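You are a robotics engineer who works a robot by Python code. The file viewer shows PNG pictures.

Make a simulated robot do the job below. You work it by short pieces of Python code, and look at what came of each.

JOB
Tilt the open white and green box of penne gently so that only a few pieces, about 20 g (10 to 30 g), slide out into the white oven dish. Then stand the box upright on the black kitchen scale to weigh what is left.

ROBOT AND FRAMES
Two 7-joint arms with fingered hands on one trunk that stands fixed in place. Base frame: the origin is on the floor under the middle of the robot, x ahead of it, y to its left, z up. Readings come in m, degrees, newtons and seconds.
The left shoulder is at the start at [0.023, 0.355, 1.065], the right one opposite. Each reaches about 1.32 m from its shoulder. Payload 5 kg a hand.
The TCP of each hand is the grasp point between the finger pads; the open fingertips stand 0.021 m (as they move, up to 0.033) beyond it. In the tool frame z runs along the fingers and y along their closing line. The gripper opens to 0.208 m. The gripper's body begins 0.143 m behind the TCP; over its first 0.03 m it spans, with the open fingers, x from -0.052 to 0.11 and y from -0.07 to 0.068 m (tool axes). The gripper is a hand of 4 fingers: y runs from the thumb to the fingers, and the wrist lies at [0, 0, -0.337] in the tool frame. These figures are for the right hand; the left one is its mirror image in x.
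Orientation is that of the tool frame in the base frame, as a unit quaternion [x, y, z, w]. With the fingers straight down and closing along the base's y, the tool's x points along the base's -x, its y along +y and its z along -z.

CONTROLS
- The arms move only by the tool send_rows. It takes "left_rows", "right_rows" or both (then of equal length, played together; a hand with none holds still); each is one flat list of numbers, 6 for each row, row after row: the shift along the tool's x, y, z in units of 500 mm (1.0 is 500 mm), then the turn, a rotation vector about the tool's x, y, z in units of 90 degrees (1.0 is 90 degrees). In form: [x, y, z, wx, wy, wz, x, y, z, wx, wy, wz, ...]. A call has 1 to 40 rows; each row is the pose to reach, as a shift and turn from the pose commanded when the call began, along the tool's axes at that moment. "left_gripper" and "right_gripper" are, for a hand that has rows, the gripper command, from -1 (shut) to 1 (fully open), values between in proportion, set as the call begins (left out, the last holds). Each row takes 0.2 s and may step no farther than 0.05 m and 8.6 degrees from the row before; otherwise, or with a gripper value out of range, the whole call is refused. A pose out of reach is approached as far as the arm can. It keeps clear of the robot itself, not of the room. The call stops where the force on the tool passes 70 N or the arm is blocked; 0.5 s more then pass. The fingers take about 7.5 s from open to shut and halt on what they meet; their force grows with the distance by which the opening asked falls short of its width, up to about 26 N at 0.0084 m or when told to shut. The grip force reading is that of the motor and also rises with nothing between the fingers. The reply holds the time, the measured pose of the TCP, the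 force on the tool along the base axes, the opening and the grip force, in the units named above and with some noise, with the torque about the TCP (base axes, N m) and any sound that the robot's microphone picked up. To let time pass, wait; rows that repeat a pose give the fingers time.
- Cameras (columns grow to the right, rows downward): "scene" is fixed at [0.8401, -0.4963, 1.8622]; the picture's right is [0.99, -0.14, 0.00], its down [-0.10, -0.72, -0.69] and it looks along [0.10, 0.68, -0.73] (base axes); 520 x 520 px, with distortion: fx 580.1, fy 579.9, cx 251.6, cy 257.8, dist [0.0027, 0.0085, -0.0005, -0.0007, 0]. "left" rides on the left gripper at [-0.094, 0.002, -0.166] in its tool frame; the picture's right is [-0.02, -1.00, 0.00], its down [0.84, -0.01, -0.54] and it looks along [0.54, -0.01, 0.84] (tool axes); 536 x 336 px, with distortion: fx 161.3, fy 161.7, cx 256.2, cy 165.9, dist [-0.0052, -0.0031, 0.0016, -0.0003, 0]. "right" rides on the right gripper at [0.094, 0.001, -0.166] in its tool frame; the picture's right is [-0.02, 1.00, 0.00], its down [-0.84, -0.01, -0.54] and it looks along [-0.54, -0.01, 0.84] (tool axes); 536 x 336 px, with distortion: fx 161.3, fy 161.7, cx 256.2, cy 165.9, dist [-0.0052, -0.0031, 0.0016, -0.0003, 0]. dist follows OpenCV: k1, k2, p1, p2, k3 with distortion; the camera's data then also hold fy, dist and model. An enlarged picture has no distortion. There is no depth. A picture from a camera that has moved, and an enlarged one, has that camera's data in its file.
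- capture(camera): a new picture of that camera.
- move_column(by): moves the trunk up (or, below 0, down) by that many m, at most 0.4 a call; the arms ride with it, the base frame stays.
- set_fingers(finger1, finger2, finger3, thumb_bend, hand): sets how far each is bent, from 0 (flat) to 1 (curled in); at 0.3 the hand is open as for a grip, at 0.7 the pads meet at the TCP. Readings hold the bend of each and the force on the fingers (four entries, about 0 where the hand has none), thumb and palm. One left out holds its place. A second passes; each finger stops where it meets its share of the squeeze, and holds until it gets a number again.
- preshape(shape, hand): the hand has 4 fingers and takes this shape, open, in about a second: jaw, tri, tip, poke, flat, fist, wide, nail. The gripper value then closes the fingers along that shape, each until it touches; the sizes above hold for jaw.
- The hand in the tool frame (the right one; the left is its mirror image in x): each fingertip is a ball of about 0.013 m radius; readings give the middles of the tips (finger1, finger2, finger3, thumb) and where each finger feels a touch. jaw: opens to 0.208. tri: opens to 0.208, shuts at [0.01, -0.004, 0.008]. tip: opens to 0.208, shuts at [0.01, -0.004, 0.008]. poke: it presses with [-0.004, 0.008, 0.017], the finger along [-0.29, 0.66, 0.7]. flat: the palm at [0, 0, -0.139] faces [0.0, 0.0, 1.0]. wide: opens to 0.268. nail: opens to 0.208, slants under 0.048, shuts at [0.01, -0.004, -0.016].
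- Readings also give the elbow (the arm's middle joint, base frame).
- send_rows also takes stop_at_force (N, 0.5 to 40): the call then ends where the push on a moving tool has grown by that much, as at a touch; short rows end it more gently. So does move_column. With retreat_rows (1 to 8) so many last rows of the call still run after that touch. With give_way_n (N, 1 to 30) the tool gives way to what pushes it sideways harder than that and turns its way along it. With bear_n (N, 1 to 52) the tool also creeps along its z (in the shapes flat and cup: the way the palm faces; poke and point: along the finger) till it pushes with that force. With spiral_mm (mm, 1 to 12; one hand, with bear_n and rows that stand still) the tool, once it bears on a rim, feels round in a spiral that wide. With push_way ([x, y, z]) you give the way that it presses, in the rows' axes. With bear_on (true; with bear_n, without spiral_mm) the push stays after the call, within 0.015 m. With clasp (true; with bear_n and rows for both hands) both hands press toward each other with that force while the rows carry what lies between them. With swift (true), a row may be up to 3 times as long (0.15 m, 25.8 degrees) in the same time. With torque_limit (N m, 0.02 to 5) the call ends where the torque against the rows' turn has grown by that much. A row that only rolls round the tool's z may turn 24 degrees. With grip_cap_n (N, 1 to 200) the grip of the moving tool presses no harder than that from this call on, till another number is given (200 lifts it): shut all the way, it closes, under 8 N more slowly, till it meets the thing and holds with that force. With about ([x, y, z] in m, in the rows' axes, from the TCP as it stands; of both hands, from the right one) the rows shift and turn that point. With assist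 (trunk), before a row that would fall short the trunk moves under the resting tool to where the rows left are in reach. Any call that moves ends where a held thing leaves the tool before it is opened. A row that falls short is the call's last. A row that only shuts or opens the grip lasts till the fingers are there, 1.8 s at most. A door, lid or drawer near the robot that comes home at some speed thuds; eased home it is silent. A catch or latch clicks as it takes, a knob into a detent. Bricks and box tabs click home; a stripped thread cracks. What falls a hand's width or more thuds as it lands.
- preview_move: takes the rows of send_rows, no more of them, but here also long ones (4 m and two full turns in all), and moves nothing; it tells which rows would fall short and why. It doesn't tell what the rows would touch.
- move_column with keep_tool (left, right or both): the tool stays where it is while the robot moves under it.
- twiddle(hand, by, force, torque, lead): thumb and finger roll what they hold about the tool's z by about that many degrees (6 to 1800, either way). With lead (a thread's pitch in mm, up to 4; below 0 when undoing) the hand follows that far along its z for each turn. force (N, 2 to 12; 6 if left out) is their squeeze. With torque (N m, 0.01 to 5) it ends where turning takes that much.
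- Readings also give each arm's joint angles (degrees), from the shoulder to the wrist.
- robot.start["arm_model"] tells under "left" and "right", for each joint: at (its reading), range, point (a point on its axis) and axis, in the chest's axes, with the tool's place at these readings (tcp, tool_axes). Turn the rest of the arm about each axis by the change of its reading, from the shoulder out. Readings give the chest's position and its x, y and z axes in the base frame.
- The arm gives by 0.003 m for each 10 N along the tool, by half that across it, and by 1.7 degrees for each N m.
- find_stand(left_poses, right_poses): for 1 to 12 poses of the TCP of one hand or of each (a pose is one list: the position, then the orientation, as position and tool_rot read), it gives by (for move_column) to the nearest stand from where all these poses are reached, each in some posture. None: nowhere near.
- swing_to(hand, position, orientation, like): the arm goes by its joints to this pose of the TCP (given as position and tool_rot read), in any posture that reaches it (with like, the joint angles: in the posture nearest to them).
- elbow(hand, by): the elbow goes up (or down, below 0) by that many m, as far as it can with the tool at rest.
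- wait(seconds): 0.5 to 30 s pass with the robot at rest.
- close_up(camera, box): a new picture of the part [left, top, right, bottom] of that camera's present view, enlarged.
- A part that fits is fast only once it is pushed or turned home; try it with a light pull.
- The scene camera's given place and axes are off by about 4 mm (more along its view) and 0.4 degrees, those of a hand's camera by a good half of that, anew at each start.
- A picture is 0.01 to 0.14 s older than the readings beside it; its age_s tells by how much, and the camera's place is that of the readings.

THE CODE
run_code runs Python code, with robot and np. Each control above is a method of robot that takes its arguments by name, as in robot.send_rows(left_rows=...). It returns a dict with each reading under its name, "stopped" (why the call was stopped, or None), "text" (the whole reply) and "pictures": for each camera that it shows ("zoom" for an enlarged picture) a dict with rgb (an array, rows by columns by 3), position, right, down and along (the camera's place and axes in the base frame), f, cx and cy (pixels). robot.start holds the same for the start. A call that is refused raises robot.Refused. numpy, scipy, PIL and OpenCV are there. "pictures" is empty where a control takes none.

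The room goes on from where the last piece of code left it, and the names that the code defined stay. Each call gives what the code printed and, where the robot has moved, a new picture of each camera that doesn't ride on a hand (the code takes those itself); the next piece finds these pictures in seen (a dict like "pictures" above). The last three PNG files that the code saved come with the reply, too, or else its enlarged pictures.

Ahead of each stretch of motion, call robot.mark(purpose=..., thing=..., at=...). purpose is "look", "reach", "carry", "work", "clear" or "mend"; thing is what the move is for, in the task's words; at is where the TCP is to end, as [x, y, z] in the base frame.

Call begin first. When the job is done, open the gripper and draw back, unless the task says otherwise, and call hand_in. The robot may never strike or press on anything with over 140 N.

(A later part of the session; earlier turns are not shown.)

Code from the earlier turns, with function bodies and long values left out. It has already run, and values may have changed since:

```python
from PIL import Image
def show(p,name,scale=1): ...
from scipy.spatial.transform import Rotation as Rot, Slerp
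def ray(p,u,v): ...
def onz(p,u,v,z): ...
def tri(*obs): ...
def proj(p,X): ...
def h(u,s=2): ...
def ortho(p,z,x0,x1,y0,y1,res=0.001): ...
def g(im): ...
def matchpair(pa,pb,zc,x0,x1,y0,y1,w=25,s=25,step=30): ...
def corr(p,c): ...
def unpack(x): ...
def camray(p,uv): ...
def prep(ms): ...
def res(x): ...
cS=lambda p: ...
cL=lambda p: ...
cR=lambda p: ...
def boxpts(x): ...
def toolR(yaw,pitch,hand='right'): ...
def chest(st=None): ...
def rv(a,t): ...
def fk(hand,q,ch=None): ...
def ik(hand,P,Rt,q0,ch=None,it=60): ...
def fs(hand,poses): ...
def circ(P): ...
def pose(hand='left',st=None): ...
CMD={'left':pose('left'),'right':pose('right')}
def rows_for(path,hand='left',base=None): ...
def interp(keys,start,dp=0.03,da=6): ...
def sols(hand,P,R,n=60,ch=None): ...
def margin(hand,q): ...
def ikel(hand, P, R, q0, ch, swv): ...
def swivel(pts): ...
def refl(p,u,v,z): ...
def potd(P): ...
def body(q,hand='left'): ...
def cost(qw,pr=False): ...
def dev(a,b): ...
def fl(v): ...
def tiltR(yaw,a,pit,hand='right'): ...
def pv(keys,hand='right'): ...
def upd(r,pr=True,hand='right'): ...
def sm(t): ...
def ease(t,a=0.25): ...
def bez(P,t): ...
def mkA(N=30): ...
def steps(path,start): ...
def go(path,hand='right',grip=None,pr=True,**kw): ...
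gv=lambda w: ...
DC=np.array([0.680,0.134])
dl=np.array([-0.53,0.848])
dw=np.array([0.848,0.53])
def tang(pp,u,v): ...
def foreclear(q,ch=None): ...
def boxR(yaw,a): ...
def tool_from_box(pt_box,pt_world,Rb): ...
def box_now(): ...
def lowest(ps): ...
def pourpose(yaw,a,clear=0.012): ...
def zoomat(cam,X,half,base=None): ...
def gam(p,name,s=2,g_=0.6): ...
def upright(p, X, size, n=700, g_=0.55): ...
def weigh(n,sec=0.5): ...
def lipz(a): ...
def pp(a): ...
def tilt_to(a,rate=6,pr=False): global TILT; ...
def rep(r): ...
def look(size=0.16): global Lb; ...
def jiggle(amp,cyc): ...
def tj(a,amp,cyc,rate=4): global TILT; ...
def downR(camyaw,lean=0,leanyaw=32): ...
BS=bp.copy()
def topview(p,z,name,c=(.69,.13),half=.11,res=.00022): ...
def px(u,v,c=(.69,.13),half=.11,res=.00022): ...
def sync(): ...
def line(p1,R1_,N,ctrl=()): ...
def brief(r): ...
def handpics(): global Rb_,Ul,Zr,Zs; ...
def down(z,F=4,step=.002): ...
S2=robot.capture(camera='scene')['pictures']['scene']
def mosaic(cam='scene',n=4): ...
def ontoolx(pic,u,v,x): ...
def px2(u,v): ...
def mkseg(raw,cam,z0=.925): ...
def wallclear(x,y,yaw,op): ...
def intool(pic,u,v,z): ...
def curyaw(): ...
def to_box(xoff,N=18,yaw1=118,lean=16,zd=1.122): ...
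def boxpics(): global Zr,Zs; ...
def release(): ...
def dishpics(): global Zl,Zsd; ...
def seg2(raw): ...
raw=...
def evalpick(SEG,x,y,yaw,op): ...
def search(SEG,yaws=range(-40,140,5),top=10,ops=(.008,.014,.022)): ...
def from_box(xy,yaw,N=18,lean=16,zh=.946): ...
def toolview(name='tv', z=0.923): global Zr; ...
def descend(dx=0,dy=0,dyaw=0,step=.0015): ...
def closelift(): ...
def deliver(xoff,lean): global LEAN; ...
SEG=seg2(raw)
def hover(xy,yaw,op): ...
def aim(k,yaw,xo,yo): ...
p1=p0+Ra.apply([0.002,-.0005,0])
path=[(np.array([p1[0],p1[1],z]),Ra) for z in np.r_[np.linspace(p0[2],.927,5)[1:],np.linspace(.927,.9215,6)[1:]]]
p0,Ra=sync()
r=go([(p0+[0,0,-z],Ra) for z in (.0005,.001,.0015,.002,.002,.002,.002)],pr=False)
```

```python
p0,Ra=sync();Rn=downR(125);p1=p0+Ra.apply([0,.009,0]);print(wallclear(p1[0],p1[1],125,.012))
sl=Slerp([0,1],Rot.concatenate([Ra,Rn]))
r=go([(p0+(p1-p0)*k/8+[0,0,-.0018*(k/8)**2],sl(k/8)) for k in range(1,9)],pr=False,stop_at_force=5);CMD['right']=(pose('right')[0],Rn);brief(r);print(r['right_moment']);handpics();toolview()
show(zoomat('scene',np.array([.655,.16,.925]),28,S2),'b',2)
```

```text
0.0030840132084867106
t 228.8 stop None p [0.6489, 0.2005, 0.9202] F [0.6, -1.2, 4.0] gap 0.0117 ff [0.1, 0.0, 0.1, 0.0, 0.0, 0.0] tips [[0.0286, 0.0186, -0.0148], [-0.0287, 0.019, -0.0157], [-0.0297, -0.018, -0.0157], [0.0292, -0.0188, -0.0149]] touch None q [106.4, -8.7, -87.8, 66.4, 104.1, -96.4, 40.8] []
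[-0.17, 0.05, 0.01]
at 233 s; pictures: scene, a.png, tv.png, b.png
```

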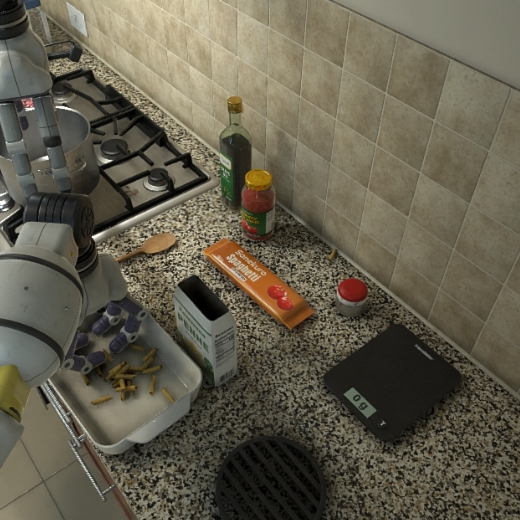

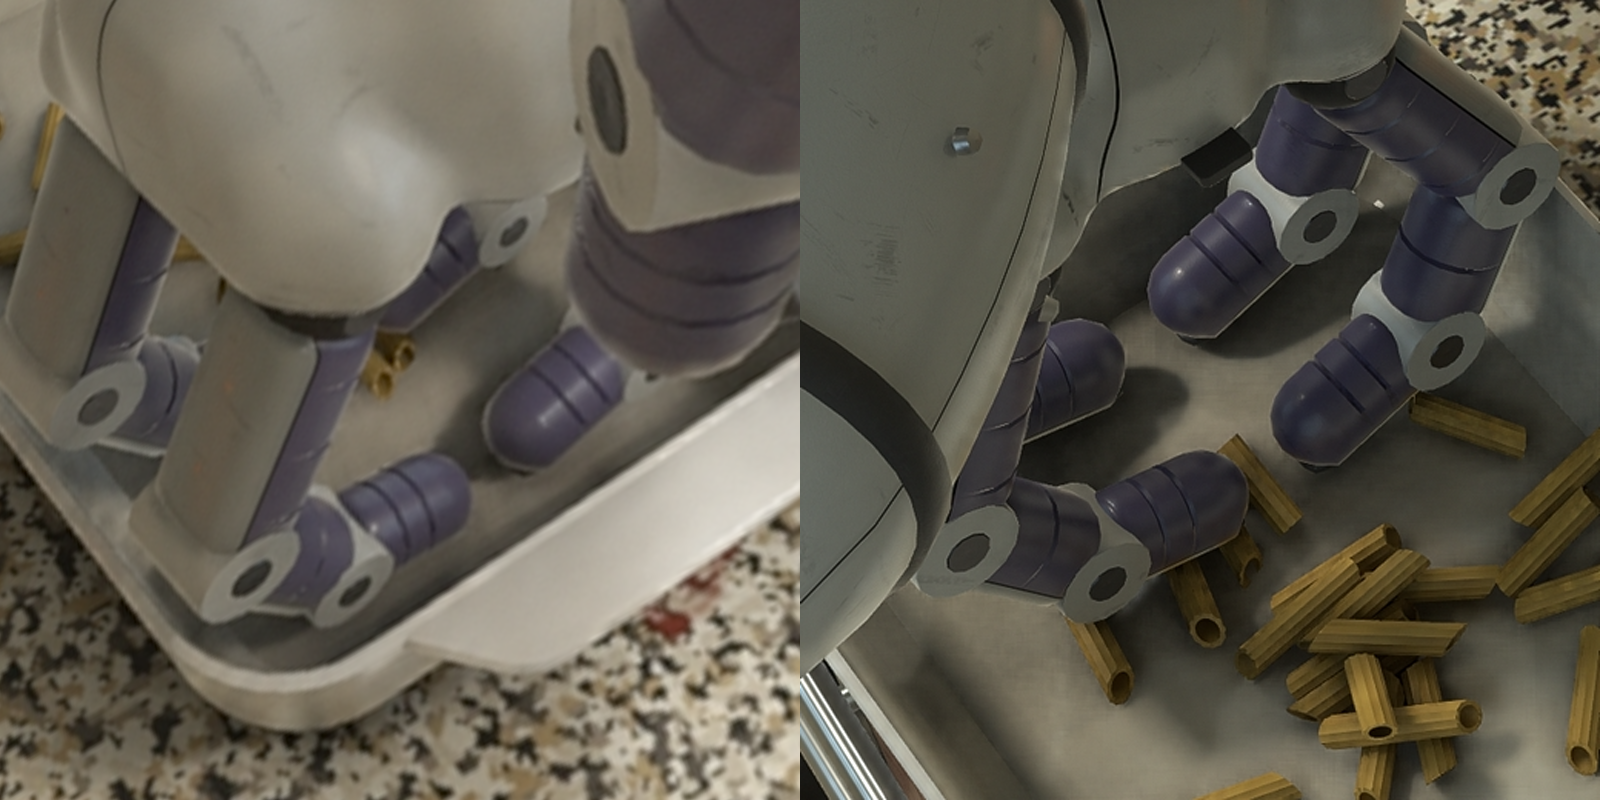

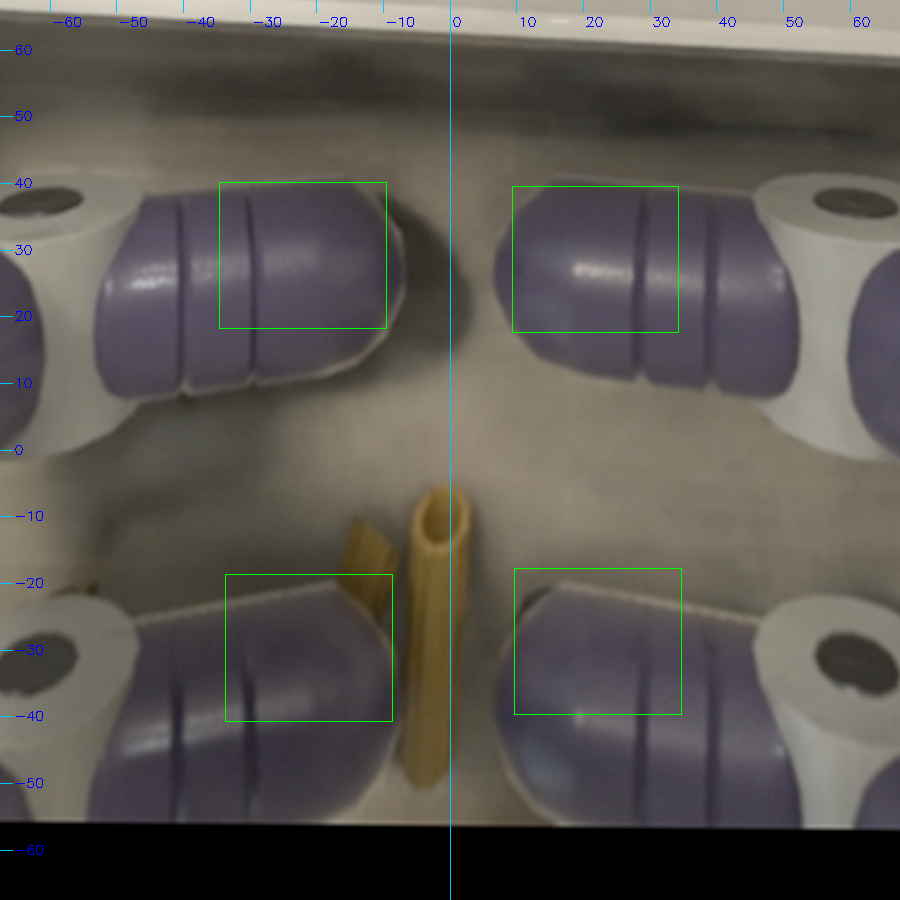

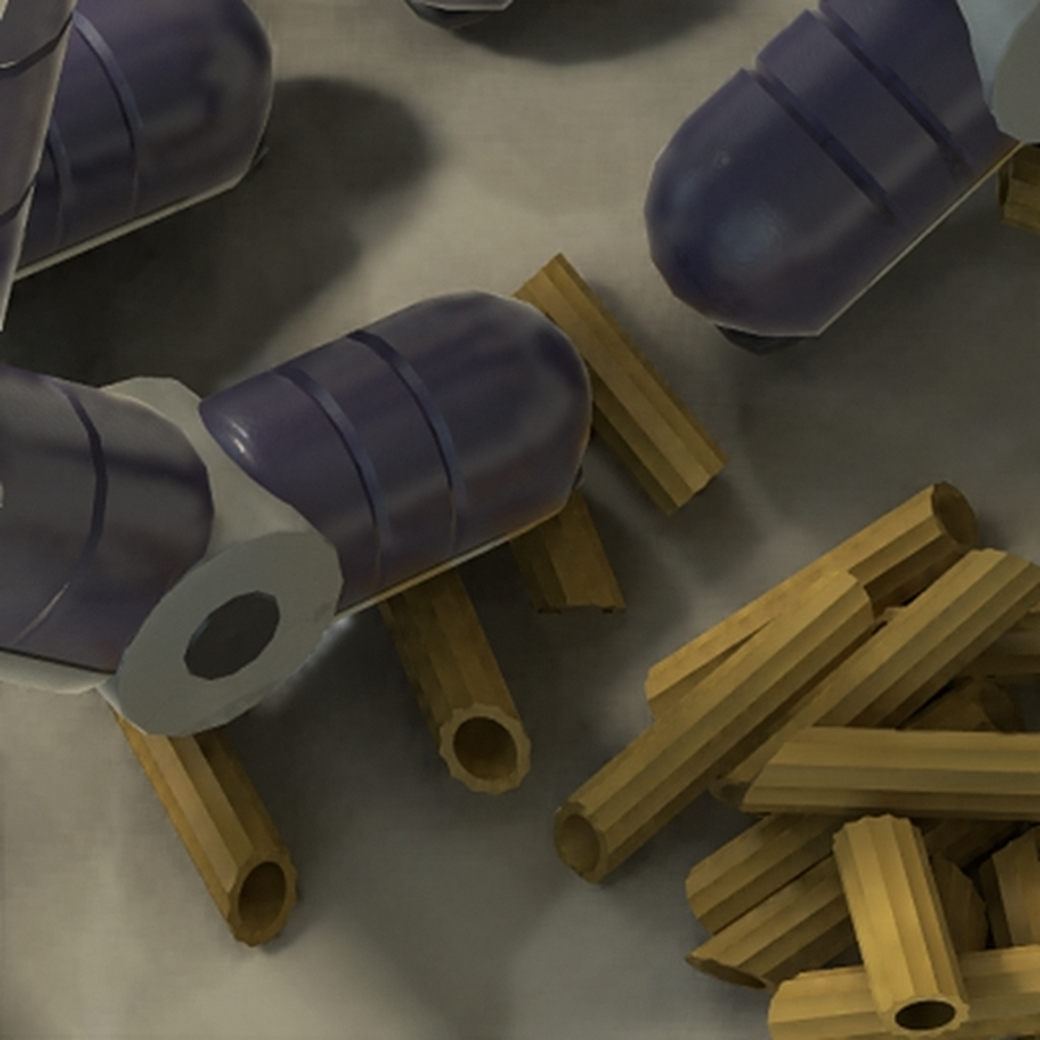

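```python
p0,Ra=sync();pU=p0+Ra.apply([0,-.003,0])
r=go([(p0+Ra.apply([0,-.011*k/6,0])+[0,0,.0012*min(1,k/2)],Ra) for k in range(1,7)],pr=False,grip=gv(.028),grip_cap_n=2);brief(r)
p0,Ra=sync()
r=go([(p0+[0,0,z],Ra) for z in(.003,.007,.012)],pr=False);brief(r)
handpics();toolview()
```

```text
t 237.9 stop None p [0.6407, 0.1955, 0.9215] F [1.3, -0.1, 4.4] gap 0.0279 ff [0.0, 0.0, 0.0, 0.0, 0.1, 0.0] tips [[0.0288, 0.0264, -0.0157], [-0.0286, 0.0264, -0.0162], [-0.029, -0.0273, -0.0146], [0.0286, -0.027, -0.0149]] touch None q [106.4, -7.7, -87.4, 68.7, 104.1, -96.4, 42.2] []
t 239.1 stop None p [0.6397, 0.1961, 0.9311] F [-0.1, -0.2, -0.6] gap 0.0277 ff [0.0, 0.0, 0.0, 0.0, 0.1, 0.0] tips [[0.0288, 0.0264, -0.0157], [-0.0286, 0.0264, -0.0162], [-0.029, -0.0273, -0.0146], [0.0286, -0.027, -0.0149]] touch None q [106.8, -7.7, -86.8, 68.5, 104.4, -96.9, 42.1] []
at 239 s; pictures: scene, R1.png, a.png, tv.png
```

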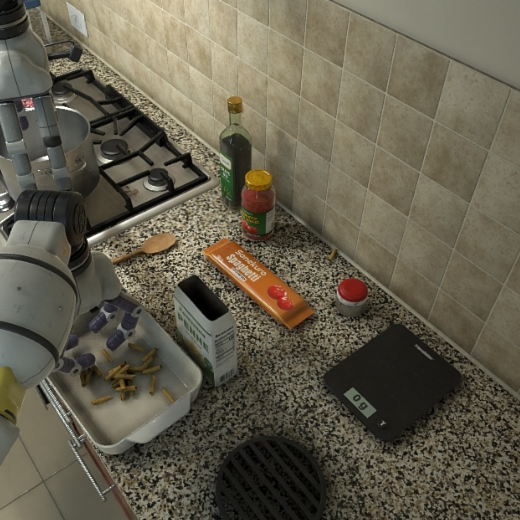

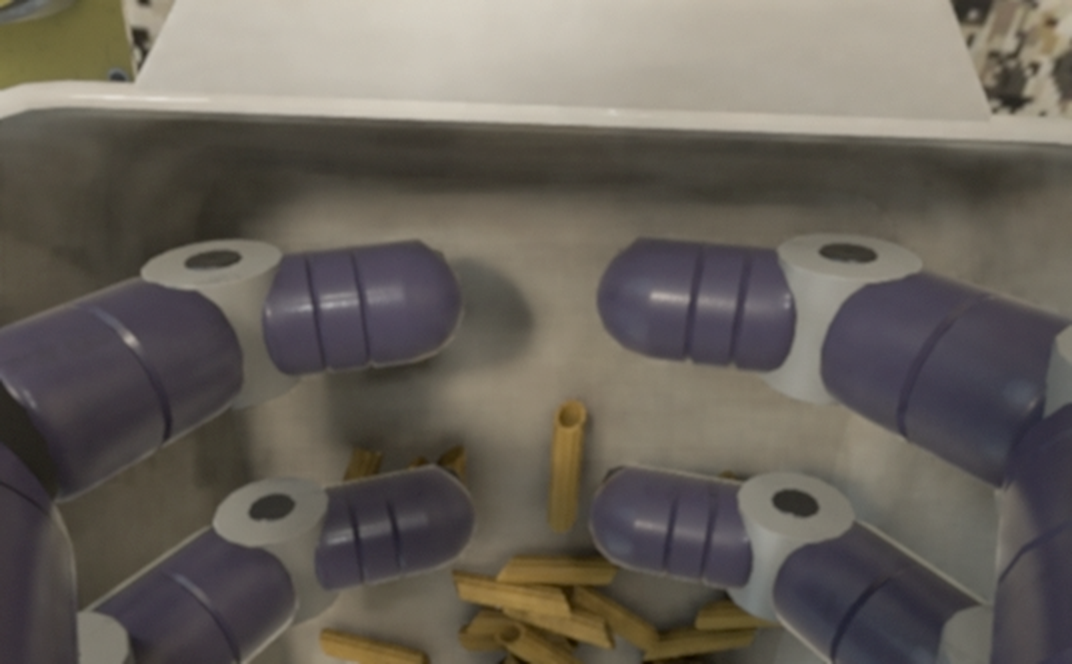

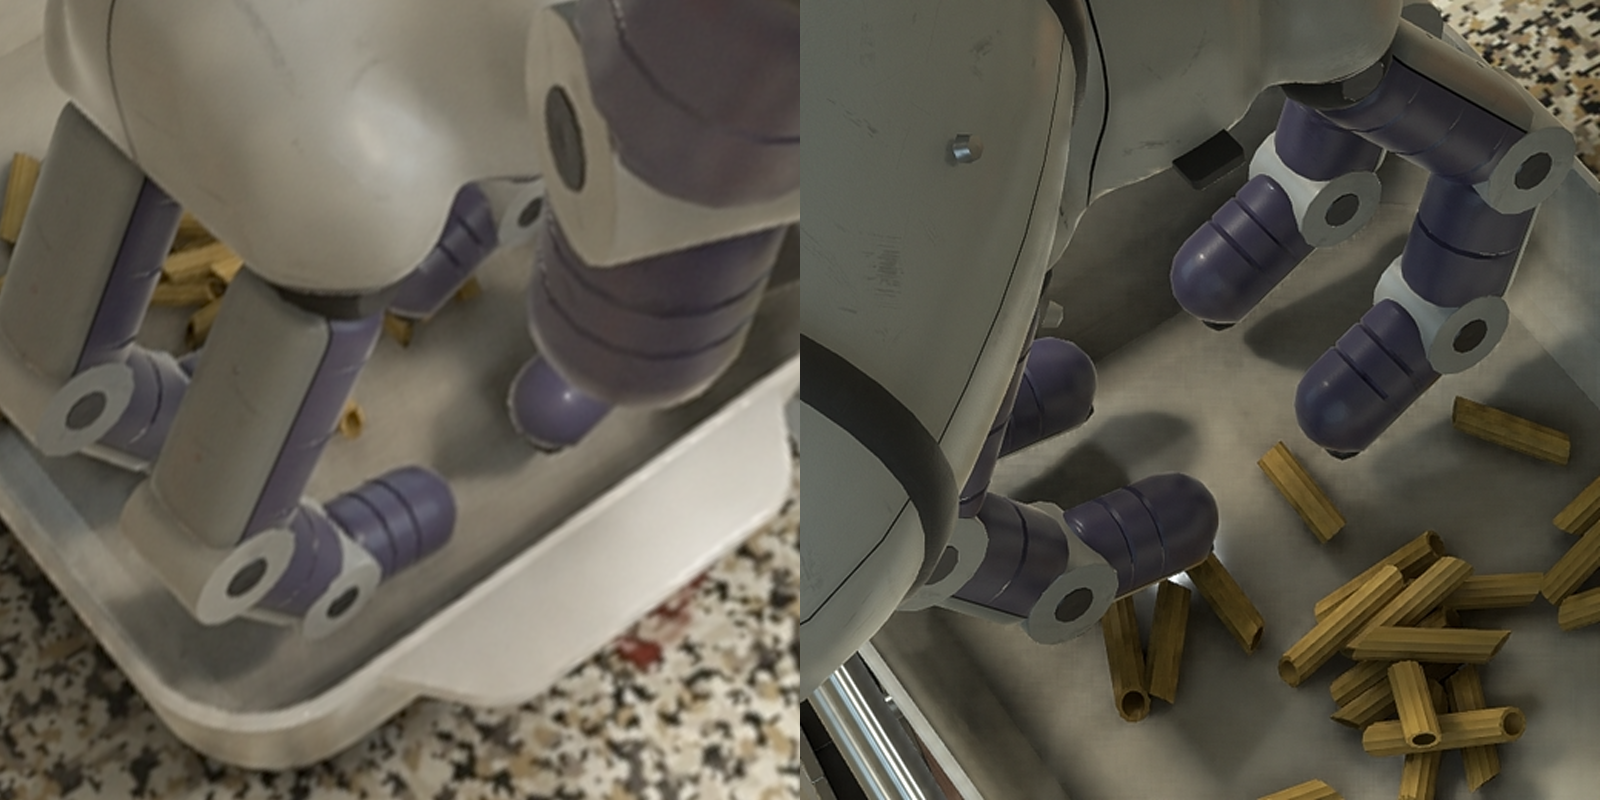

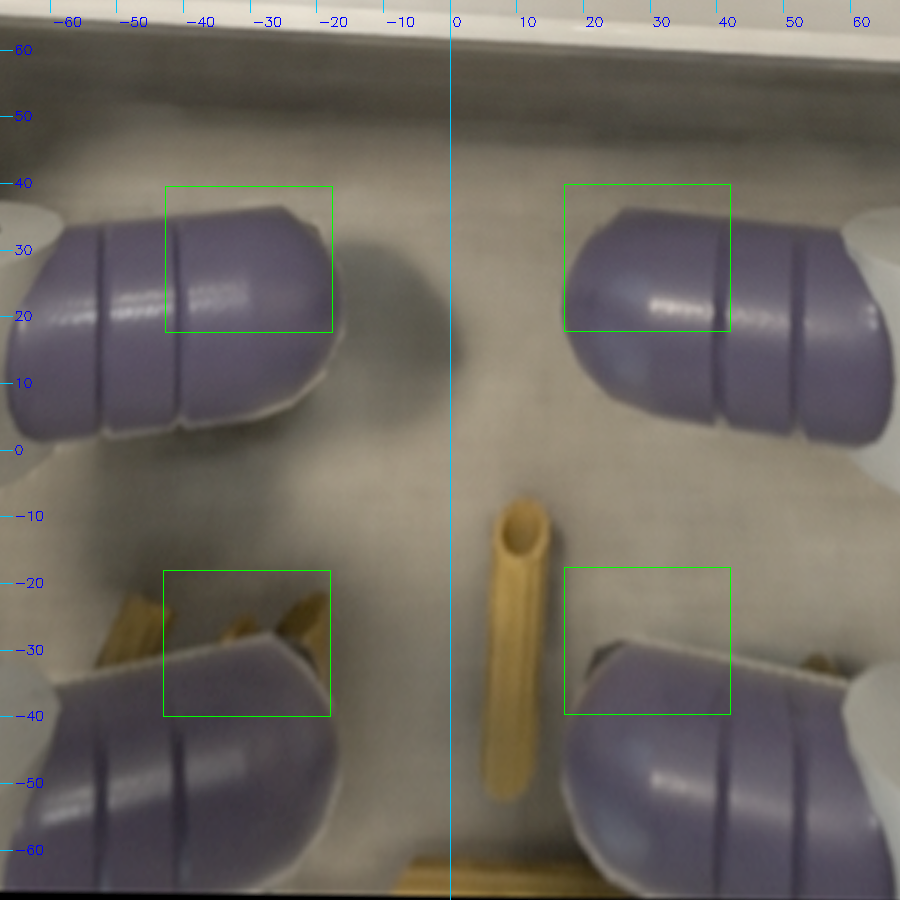

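```python
p0,Ra=sync()
r=go(line(p0+Ra.apply([0,.0105,0]),Ra,3),pr=False,grip=gv(.010),grip_cap_n=200);brief(r)
descend();Image.open('tv.png').save('b.png')
closelift()
```

```text
t 240.2 stop None p [0.647, 0.2023, 0.9314] F [0.4, 1.1, -0.9] gap 0.0114 ff [0.0, 0.1, 0.0, 0.0, 0.0, 0.0] tips [[0.0292, 0.0164, -0.0159], [-0.0288, 0.0168, -0.0164], [-0.0292, -0.0165, -0.016], [0.0292, -0.0178, -0.0164]] touch None q [106.7, -8.9, -86.8, 65.8, 104.2, -97.3, 41.2] []
t 243.2 stop stopped in row 11 (right hand): the force on the tool changed by as much as was asked; the commanded pose now lies on the row's line, as far along as the tool got p [0.6489, 0.2012, 0.9164] F [0.5, -0.5, 1.7] gap 0.0097 ff [0.1, 0.1, 0.0, 0.0, 0.3, 0.1] tips [[0.0287, 0.018, -0.0161], [-0.0288, 0.0168, -0.0164], [-0.029, -0.0178, -0.0162], [0.0289, -0.017, -0.0153]] touch [None, None, None, [0.0295, -0.0172, -0.0023]] q [106.4, -8.7, -88.1, 66.6, 104.4, -96.0, 41.3] ["stopped in row 11 (right hand): the force on the tool changed by as much as was asked; the commanded pose now lies on the row's line, as far along as the tool got"]
t 248.7 stop None p [0.6488, 0.2019, 0.9196] F [0.19, -0.03, 2.63] gap 0.0 ff [0.1, 0.1, 0.1, 0.0, 0.0, 0.0] tips [[0.0302, 0.0106, -0.0144], [-0.0294, 0.0099, -0.0141], [-0.0288, -0.01, -0.014], [0.0292, -0.0093, -0.0137]] touch None q [106.5, -8.7, -88.1, 66.6, 104.4, -95.9, 41.3] []
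t 251.3 stop None p [0.6483, 0.2024, 0.9545] F [-0.3, -0.2, -0.3] gap 0.0 ff [0.0, 0.0, 0.0, 0.1, 0.1, 0.1] tips [[0.0302, 0.0106, -0.0144], [-0.0294, 0.0099, -0.0141], [-0.0288, -0.01, -0.014], [0.0292, -0.0093, -0.0137]] touch None q [108.2, -9.3, -86.2, 64.4, 105.2, -98.4, 40.4] []
at 254 s; pictures: scene, b.png, R1.png, a.png
```

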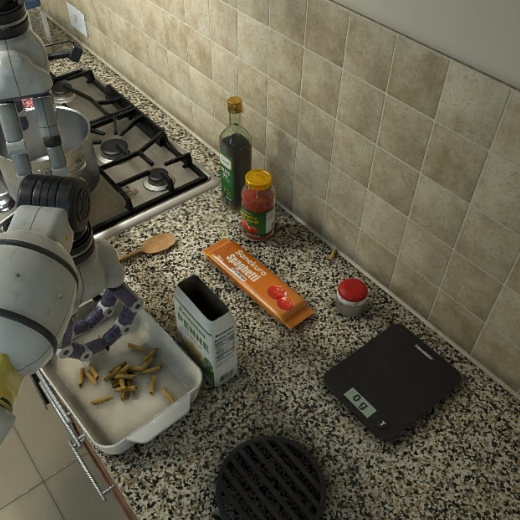

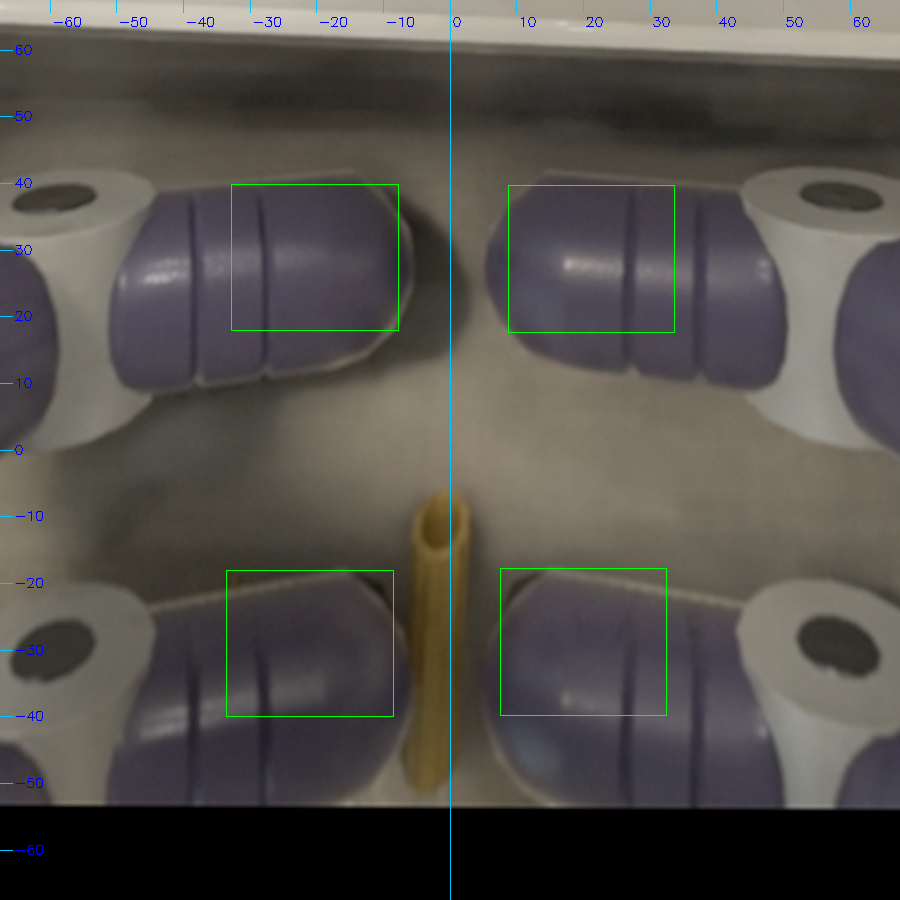

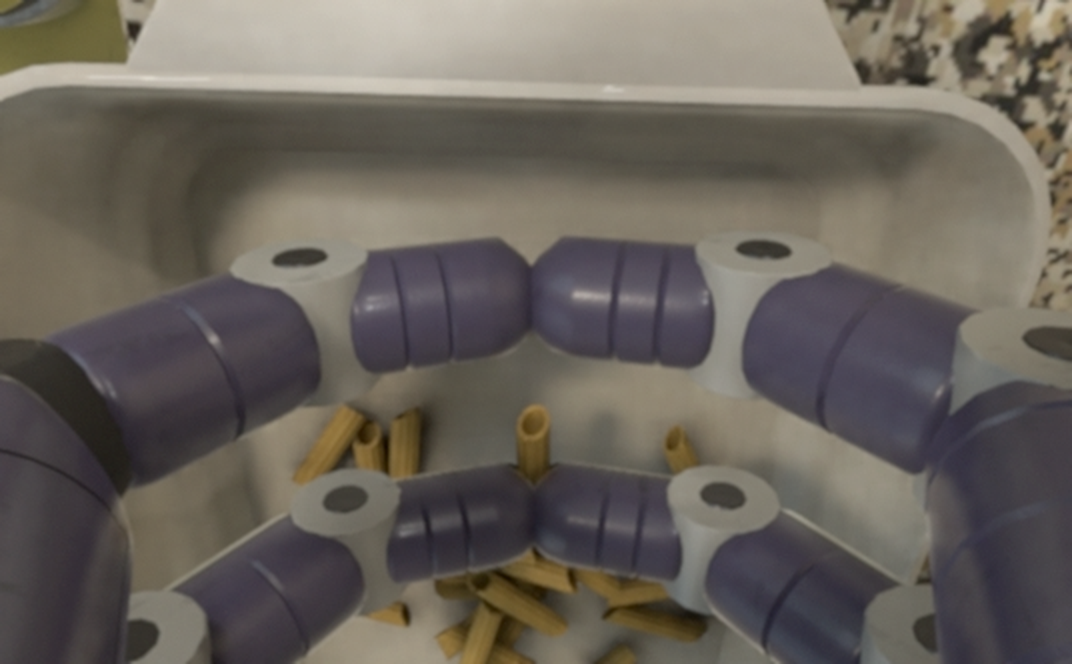

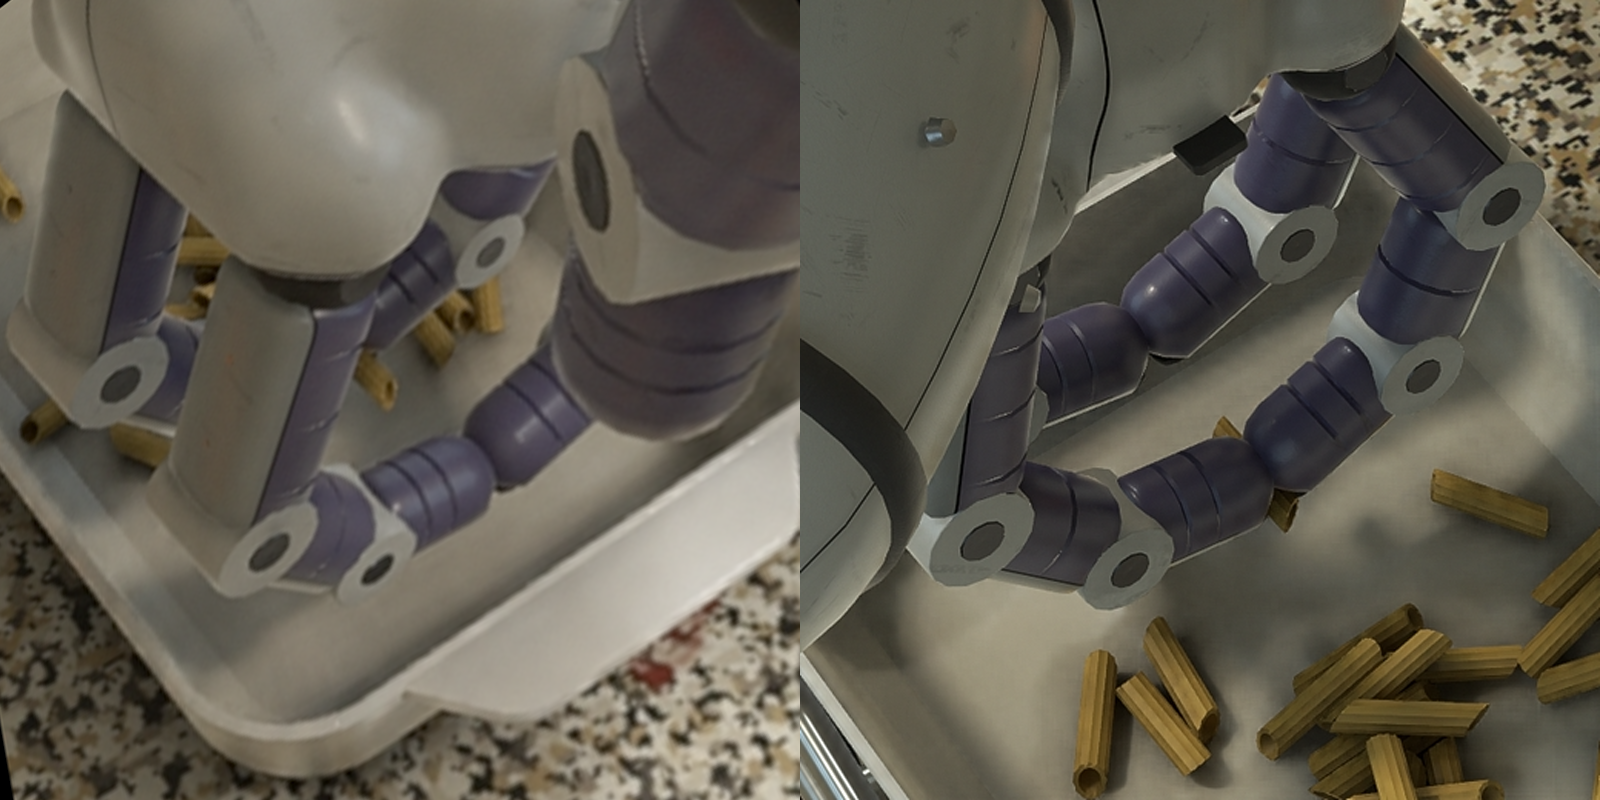

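```python
BS[:2]-=0.002*dw
deliver(-.012,19)
```

```text
(np.float64(0.033651938206181016), np.float64(2.3511505519220077)) right hand would fall short: row 9 (row 9: the arm would meet the robot's body; short by 0.005 m and 0.0 degrees; another posture of the arm reaches the last pose; with assist the robot looks for a place from which the rows are in reach)
Traceback (most recent call last):
  File "code78", line 2, in <module>
    deliver(-.012,19)
    ~~~~~~~^^^^^^^^^^
  File "code71", line 3, in deliver
    path=to_box(xoff,zd=1.128,lean=lean);t=pv(path);print(steps(path,CMD['right']),t);assert t.startswith('every')
                                                                                             ~~~~~~~~~~~~^^^^^^^^^
AssertionError
at 257 s; pictures: scene
```

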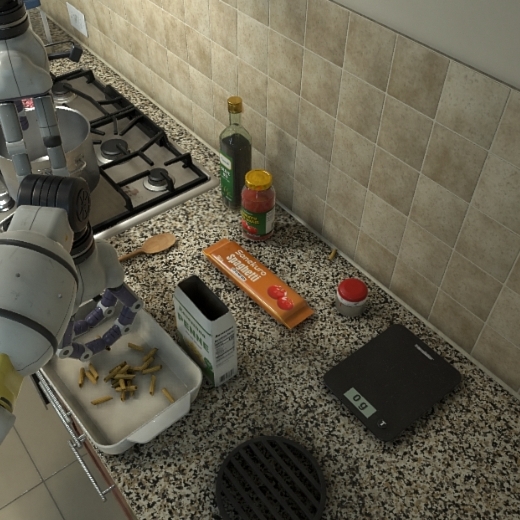

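```python
def to_box(xoff,N=18,yaw1=118,lean=16,zd=1.122):
    p0,Ra=sync();y0=curyaw()
    if y0<-30:y0+=360
    Rd=downR(yaw1,lean,yaw1-90);Pd=np.array([BS[0],BS[1],zd])-Rd.apply([xoff,0,-.004])
    path=[];m=np.array([min(p0[0],.69),min(p0[1],.165)])
    for k in range(1,N+1):
        t=ease(k/N);yw=y0+(yaw1-y0)*t**1.2
        path.append((bez([p0,np.array([*(p0[:2]+m)/2,1.15]),np.array([m[0]+.02,m[1],1.16]),Pd+[-.04,-.01,.025],Pd],t),downR(yw,lean*t**1.6,yaw1-90)))
    return path
def from_box(xy,yaw,N=18,lean=16,zh=.946):
    p0,Ra=sync();y0=curyaw();P1=np.array([*xy,zh]);path=[];m=np.array([min(xy[0],.69),min(xy[1],.165)])
    for k in range(1,N+1):
        t=min(1,ease(k/N));yw=y0+(yaw-y0)*(1-(1-t)**1.2)
        path.append((bez([p0,p0+[-.04,-.01,.03],np.array([m[0]+.02,m[1],1.16]),np.array([*(P1[:2]+m)/2,1.15]),P1],t),downR(yw,lean*(1-t)**1.6,y0-90)))
    return path
deliver(-.012,19)
```

```text
(np.float64(0.03406733932283792), np.float64(2.045695674904005)) every row is in reach
t 264.5 stop None p [0.8476, 0.1517, 1.1246] F [0.8, 0.4, -0.1] gap 0.0 ff [0.1, 0.0, 0.0, 0.0, 0.0, 0.1] tips [[0.0302, 0.0106, -0.0144], [-0.0294, 0.0099, -0.0141], [-0.0288, -0.01, -0.014], [0.0292, -0.0093, -0.0137]] touch None q [116.3, -8.6, -85.0, 42.8, 98.7, -92.0, 25.6] []
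t 267.0 stop None p [0.8477, 0.1516, 1.1249] F [-0.05, 0.03, -0.02] gap 0.0153 ff [0.0, 0.0, 0.0, 0.0, 0.0, 0.0] tips [[0.0287, 0.0208, -0.014], [-0.0296, 0.0205, -0.0163], [-0.0289, -0.021, -0.0161], [0.0291, -0.021, -0.0158]] touch None q [116.3, -8.6, -85.0, 42.9, 98.7, -91.9, 25.6] []
at 267 s; pictures: scene, box.png, b.png, a.png
```

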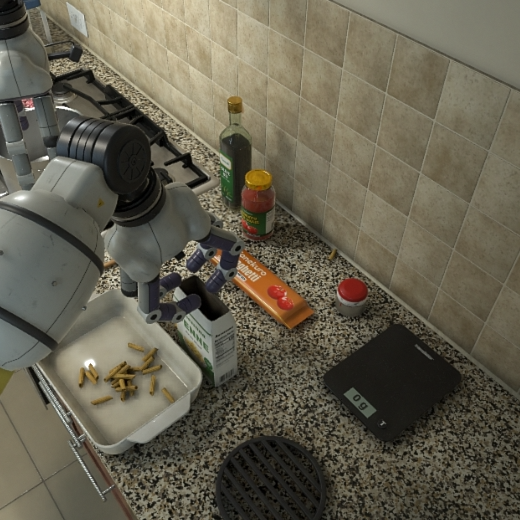

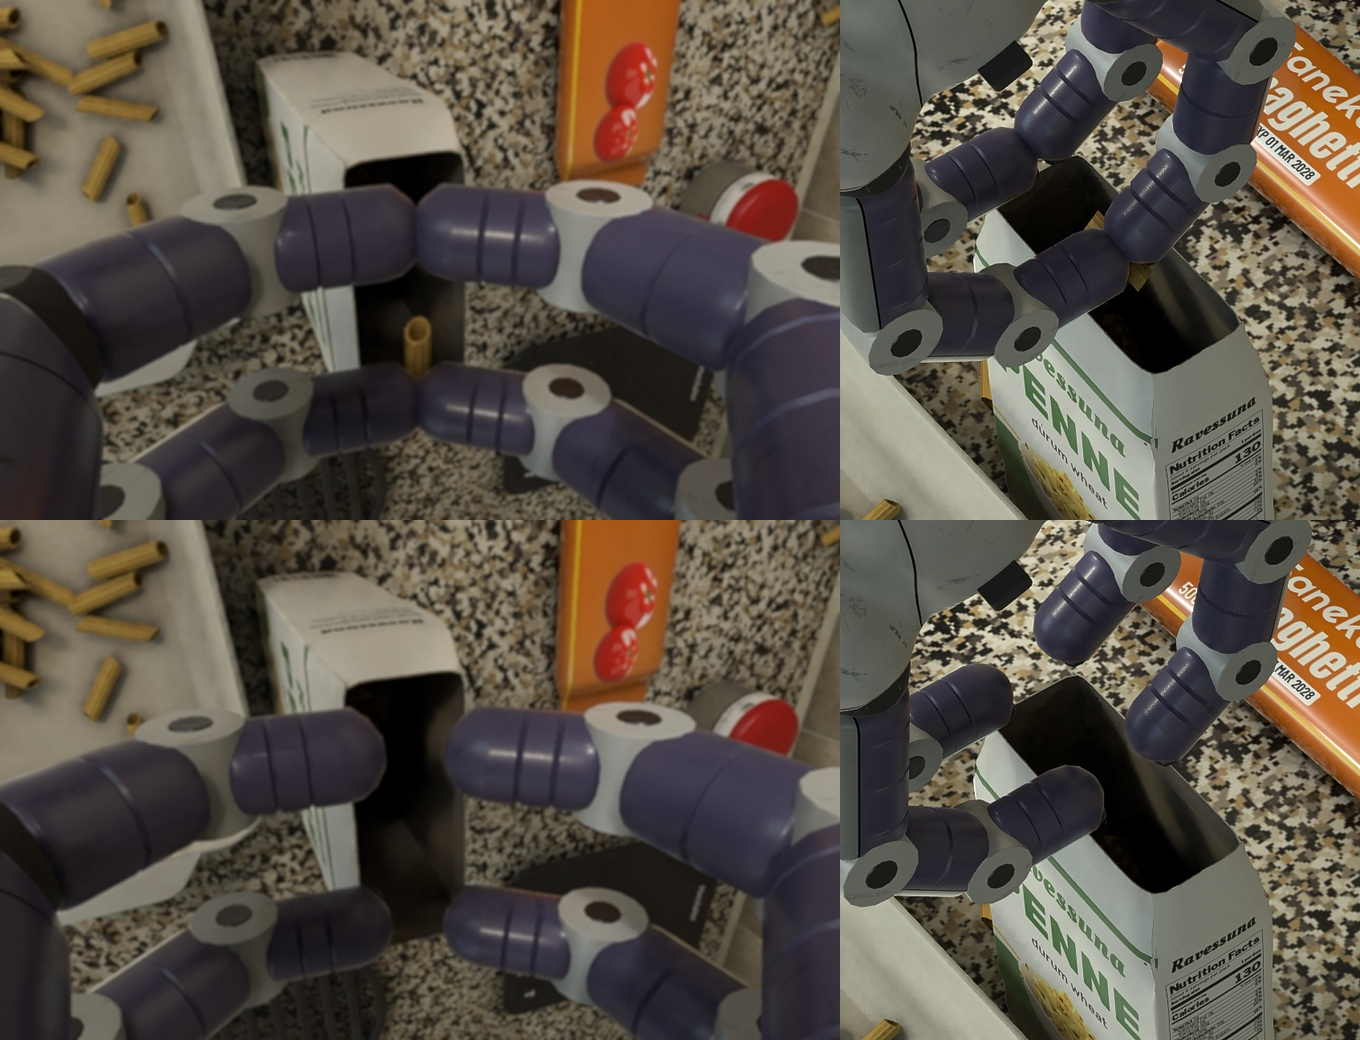

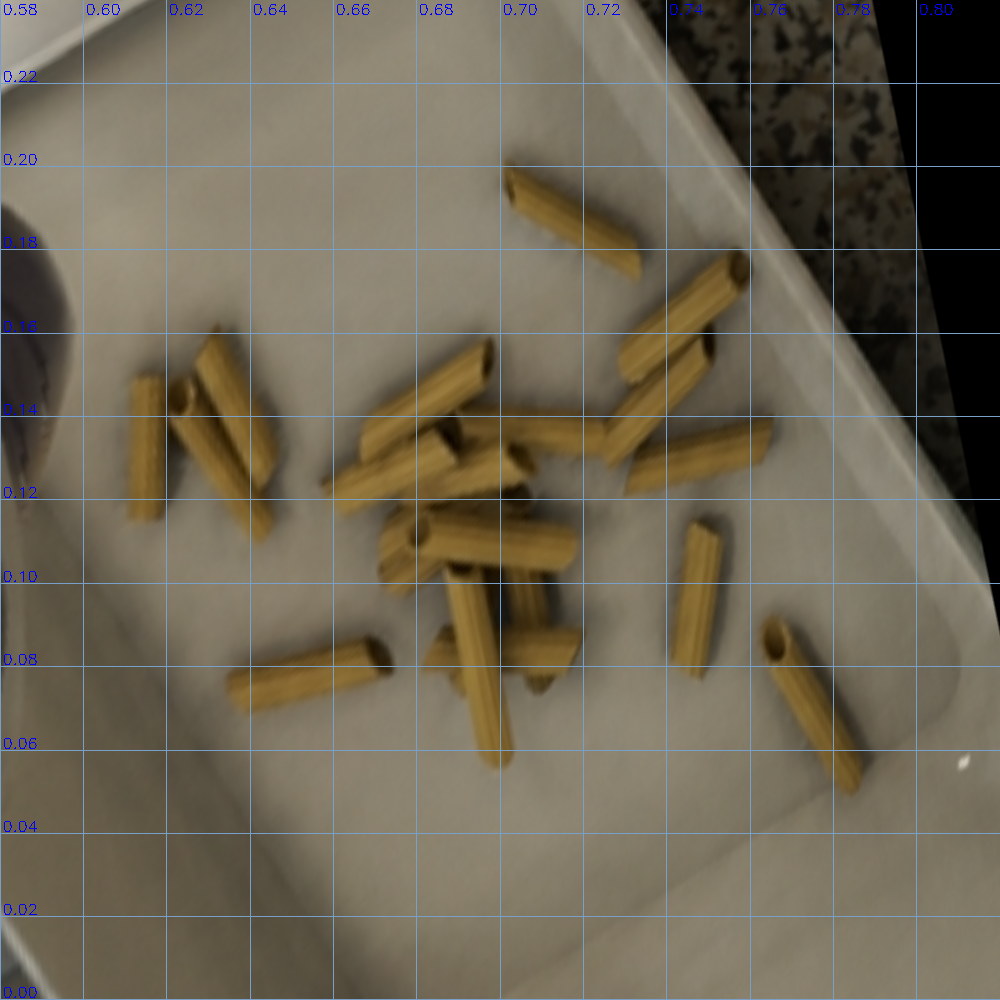

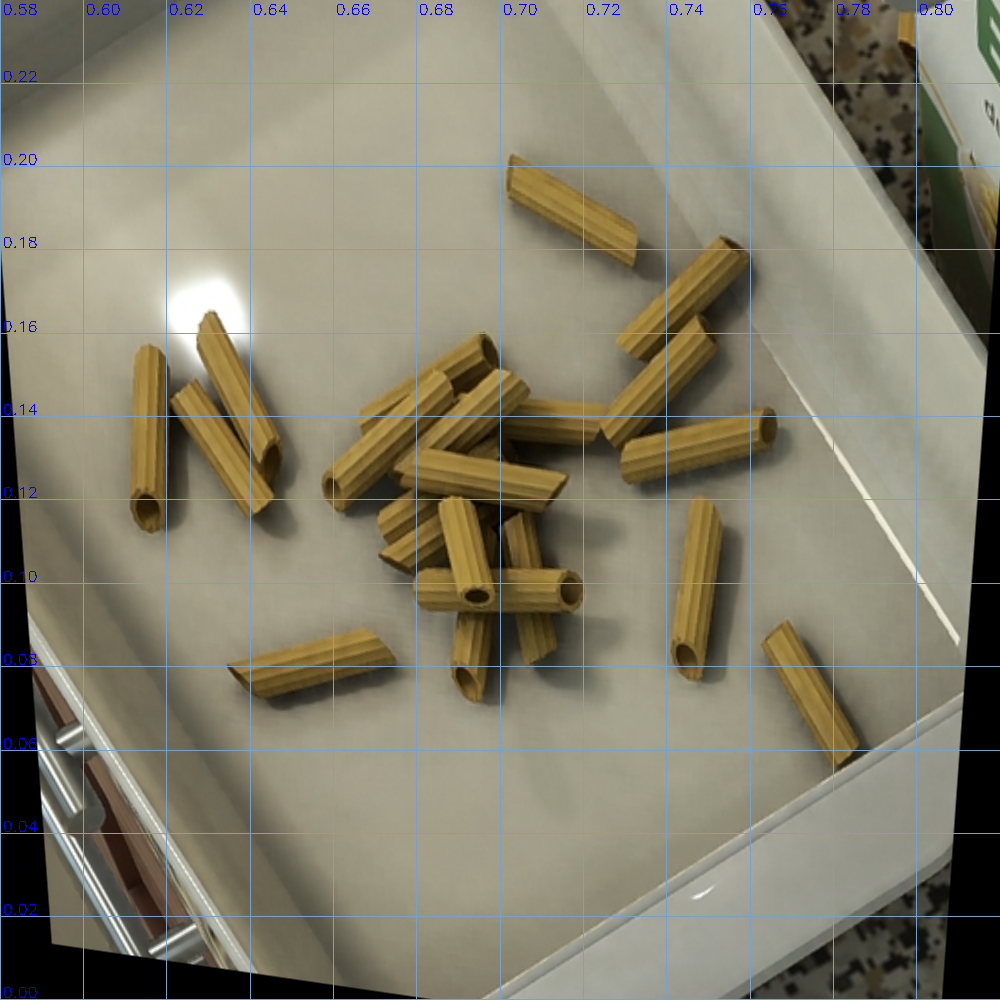

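```python
raw.pop('U');raw.update({'S':(206,320,272,470,0,0),'T':(183,390,263,508,0,0),'A':(150,352,147,522,0,0)})
SEG=seg2(raw)
xy=aim('S',120,-.033,-.0225);print(xy,(xy-DC)@dw,(xy-DC)@dl)
hover(xy,120,.032)
```

```text
[0.6438 0.1837] -0.00430267098360314 0.061331901959374276
(np.float64(0.035933765623041396), np.float64(1.9679042707212666)) every row is in reach wall 0.00021622052886022258
t 271.2 stop None p [0.6433, 0.1836, 0.9416] F [0.8, -0.8, -0.7] gap 0.0303 ff [0.0, 0.0, 0.0, 0.1, 0.0, 0.0] tips [[0.0301, 0.0297, -0.0143], [-0.0289, 0.0285, -0.0145], [-0.0294, -0.0292, -0.0149], [0.0291, -0.0291, -0.0151]] touch None q [107.7, -6.6, -87.0, 69.0, 105.4, -97.3, 46.8] []
at 271 s; pictures: scene, tv.png
```

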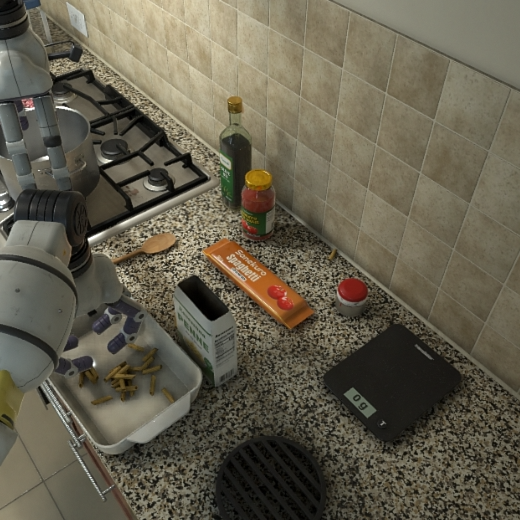

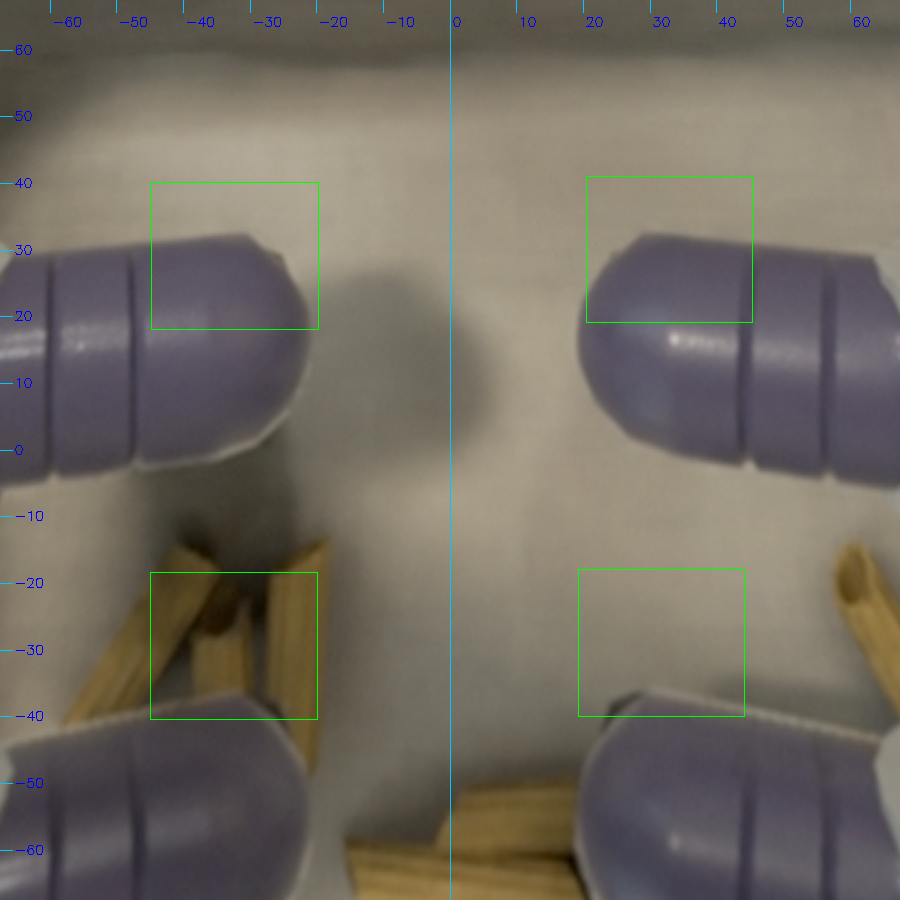

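```python
def touch(z,zmin,dx=0,dy=0):
    p0,Ra=sync();p1=p0+Ra.apply([dx,dy,0])
    zs=np.r_[np.linspace(p0[2],z+.004,5)[1:],z+.002,z+.001,z,z,z]
    r=go([(np.array([p1[0],p1[1],v]),Ra) for v in zs],pr=False);brief(r)
    while r['right_mean force'][2]<0.8 and r['right_position'][2]>zmin:
        p0,Ra=sync();r=go([(p0+[0,0,-.001],Ra)]*3,pr=False);brief(r)
    return r
r=touch(.9235,.921)
p0,Ra=sync();p1=np.array([*(DC+.008*dw+.072*dl),p0[2]])
r=go([(p0+(p1-p0)*k/8,Ra) for k in range(1,9)],pr=False,grip=gv(.012),grip_cap_n=5);brief(r)
p0,Ra=sync();r=go([(p0+[0,0,z],Ra) for z in(.003,.007,.010)],pr=False);brief(r)
handpics();toolview()
```

```text
t 273.0 stop None p [0.6429, 0.184, 0.9228] F [-0.02, -0.21, 1.07] gap 0.0303 ff [0.0, 0.0, 0.0, 0.0, 0.1, 0.0] tips [[0.0301, 0.0297, -0.0143], [-0.0289, 0.0285, -0.0145], [-0.0287, -0.0294, -0.0161], [0.0291, -0.0291, -0.0151]] touch None q [106.5, -6.3, -87.5, 70.0, 104.5, -96.4, 47.3] []
t 275.2 stop None p [0.6498, 0.1993, 0.9239] F [0.6, 0.3, -0.5] gap 0.0122 ff [0.1, 0.0, 0.0, 0.0, 0.0, 0.0] tips [[0.029, 0.0183, -0.0152], [-0.029, 0.0195, -0.0152], [-0.029, -0.0191, -0.0163], [0.0293, -0.0186, -0.0164]] touch None q [106.4, -8.4, -87.4, 66.6, 104.2, -96.7, 46.0] []
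t 276.4 stop None p [0.6486, 0.1977, 0.9341] F [0.7, -0.1, 0.2] gap 0.0122 ff [0.0, 0.1, 0.0, 0.0, 0.1, 0.0] tips [[0.029, 0.0183, -0.0152], [-0.029, 0.0195, -0.0152], [-0.029, -0.0191, -0.0163], [0.0293, -0.0186, -0.0164]] touch None q [106.9, -8.4, -86.8, 66.3, 104.3, -97.3, 45.9] []
at 276 s; pictures: scene, R1.png, a.png, tv.png
```

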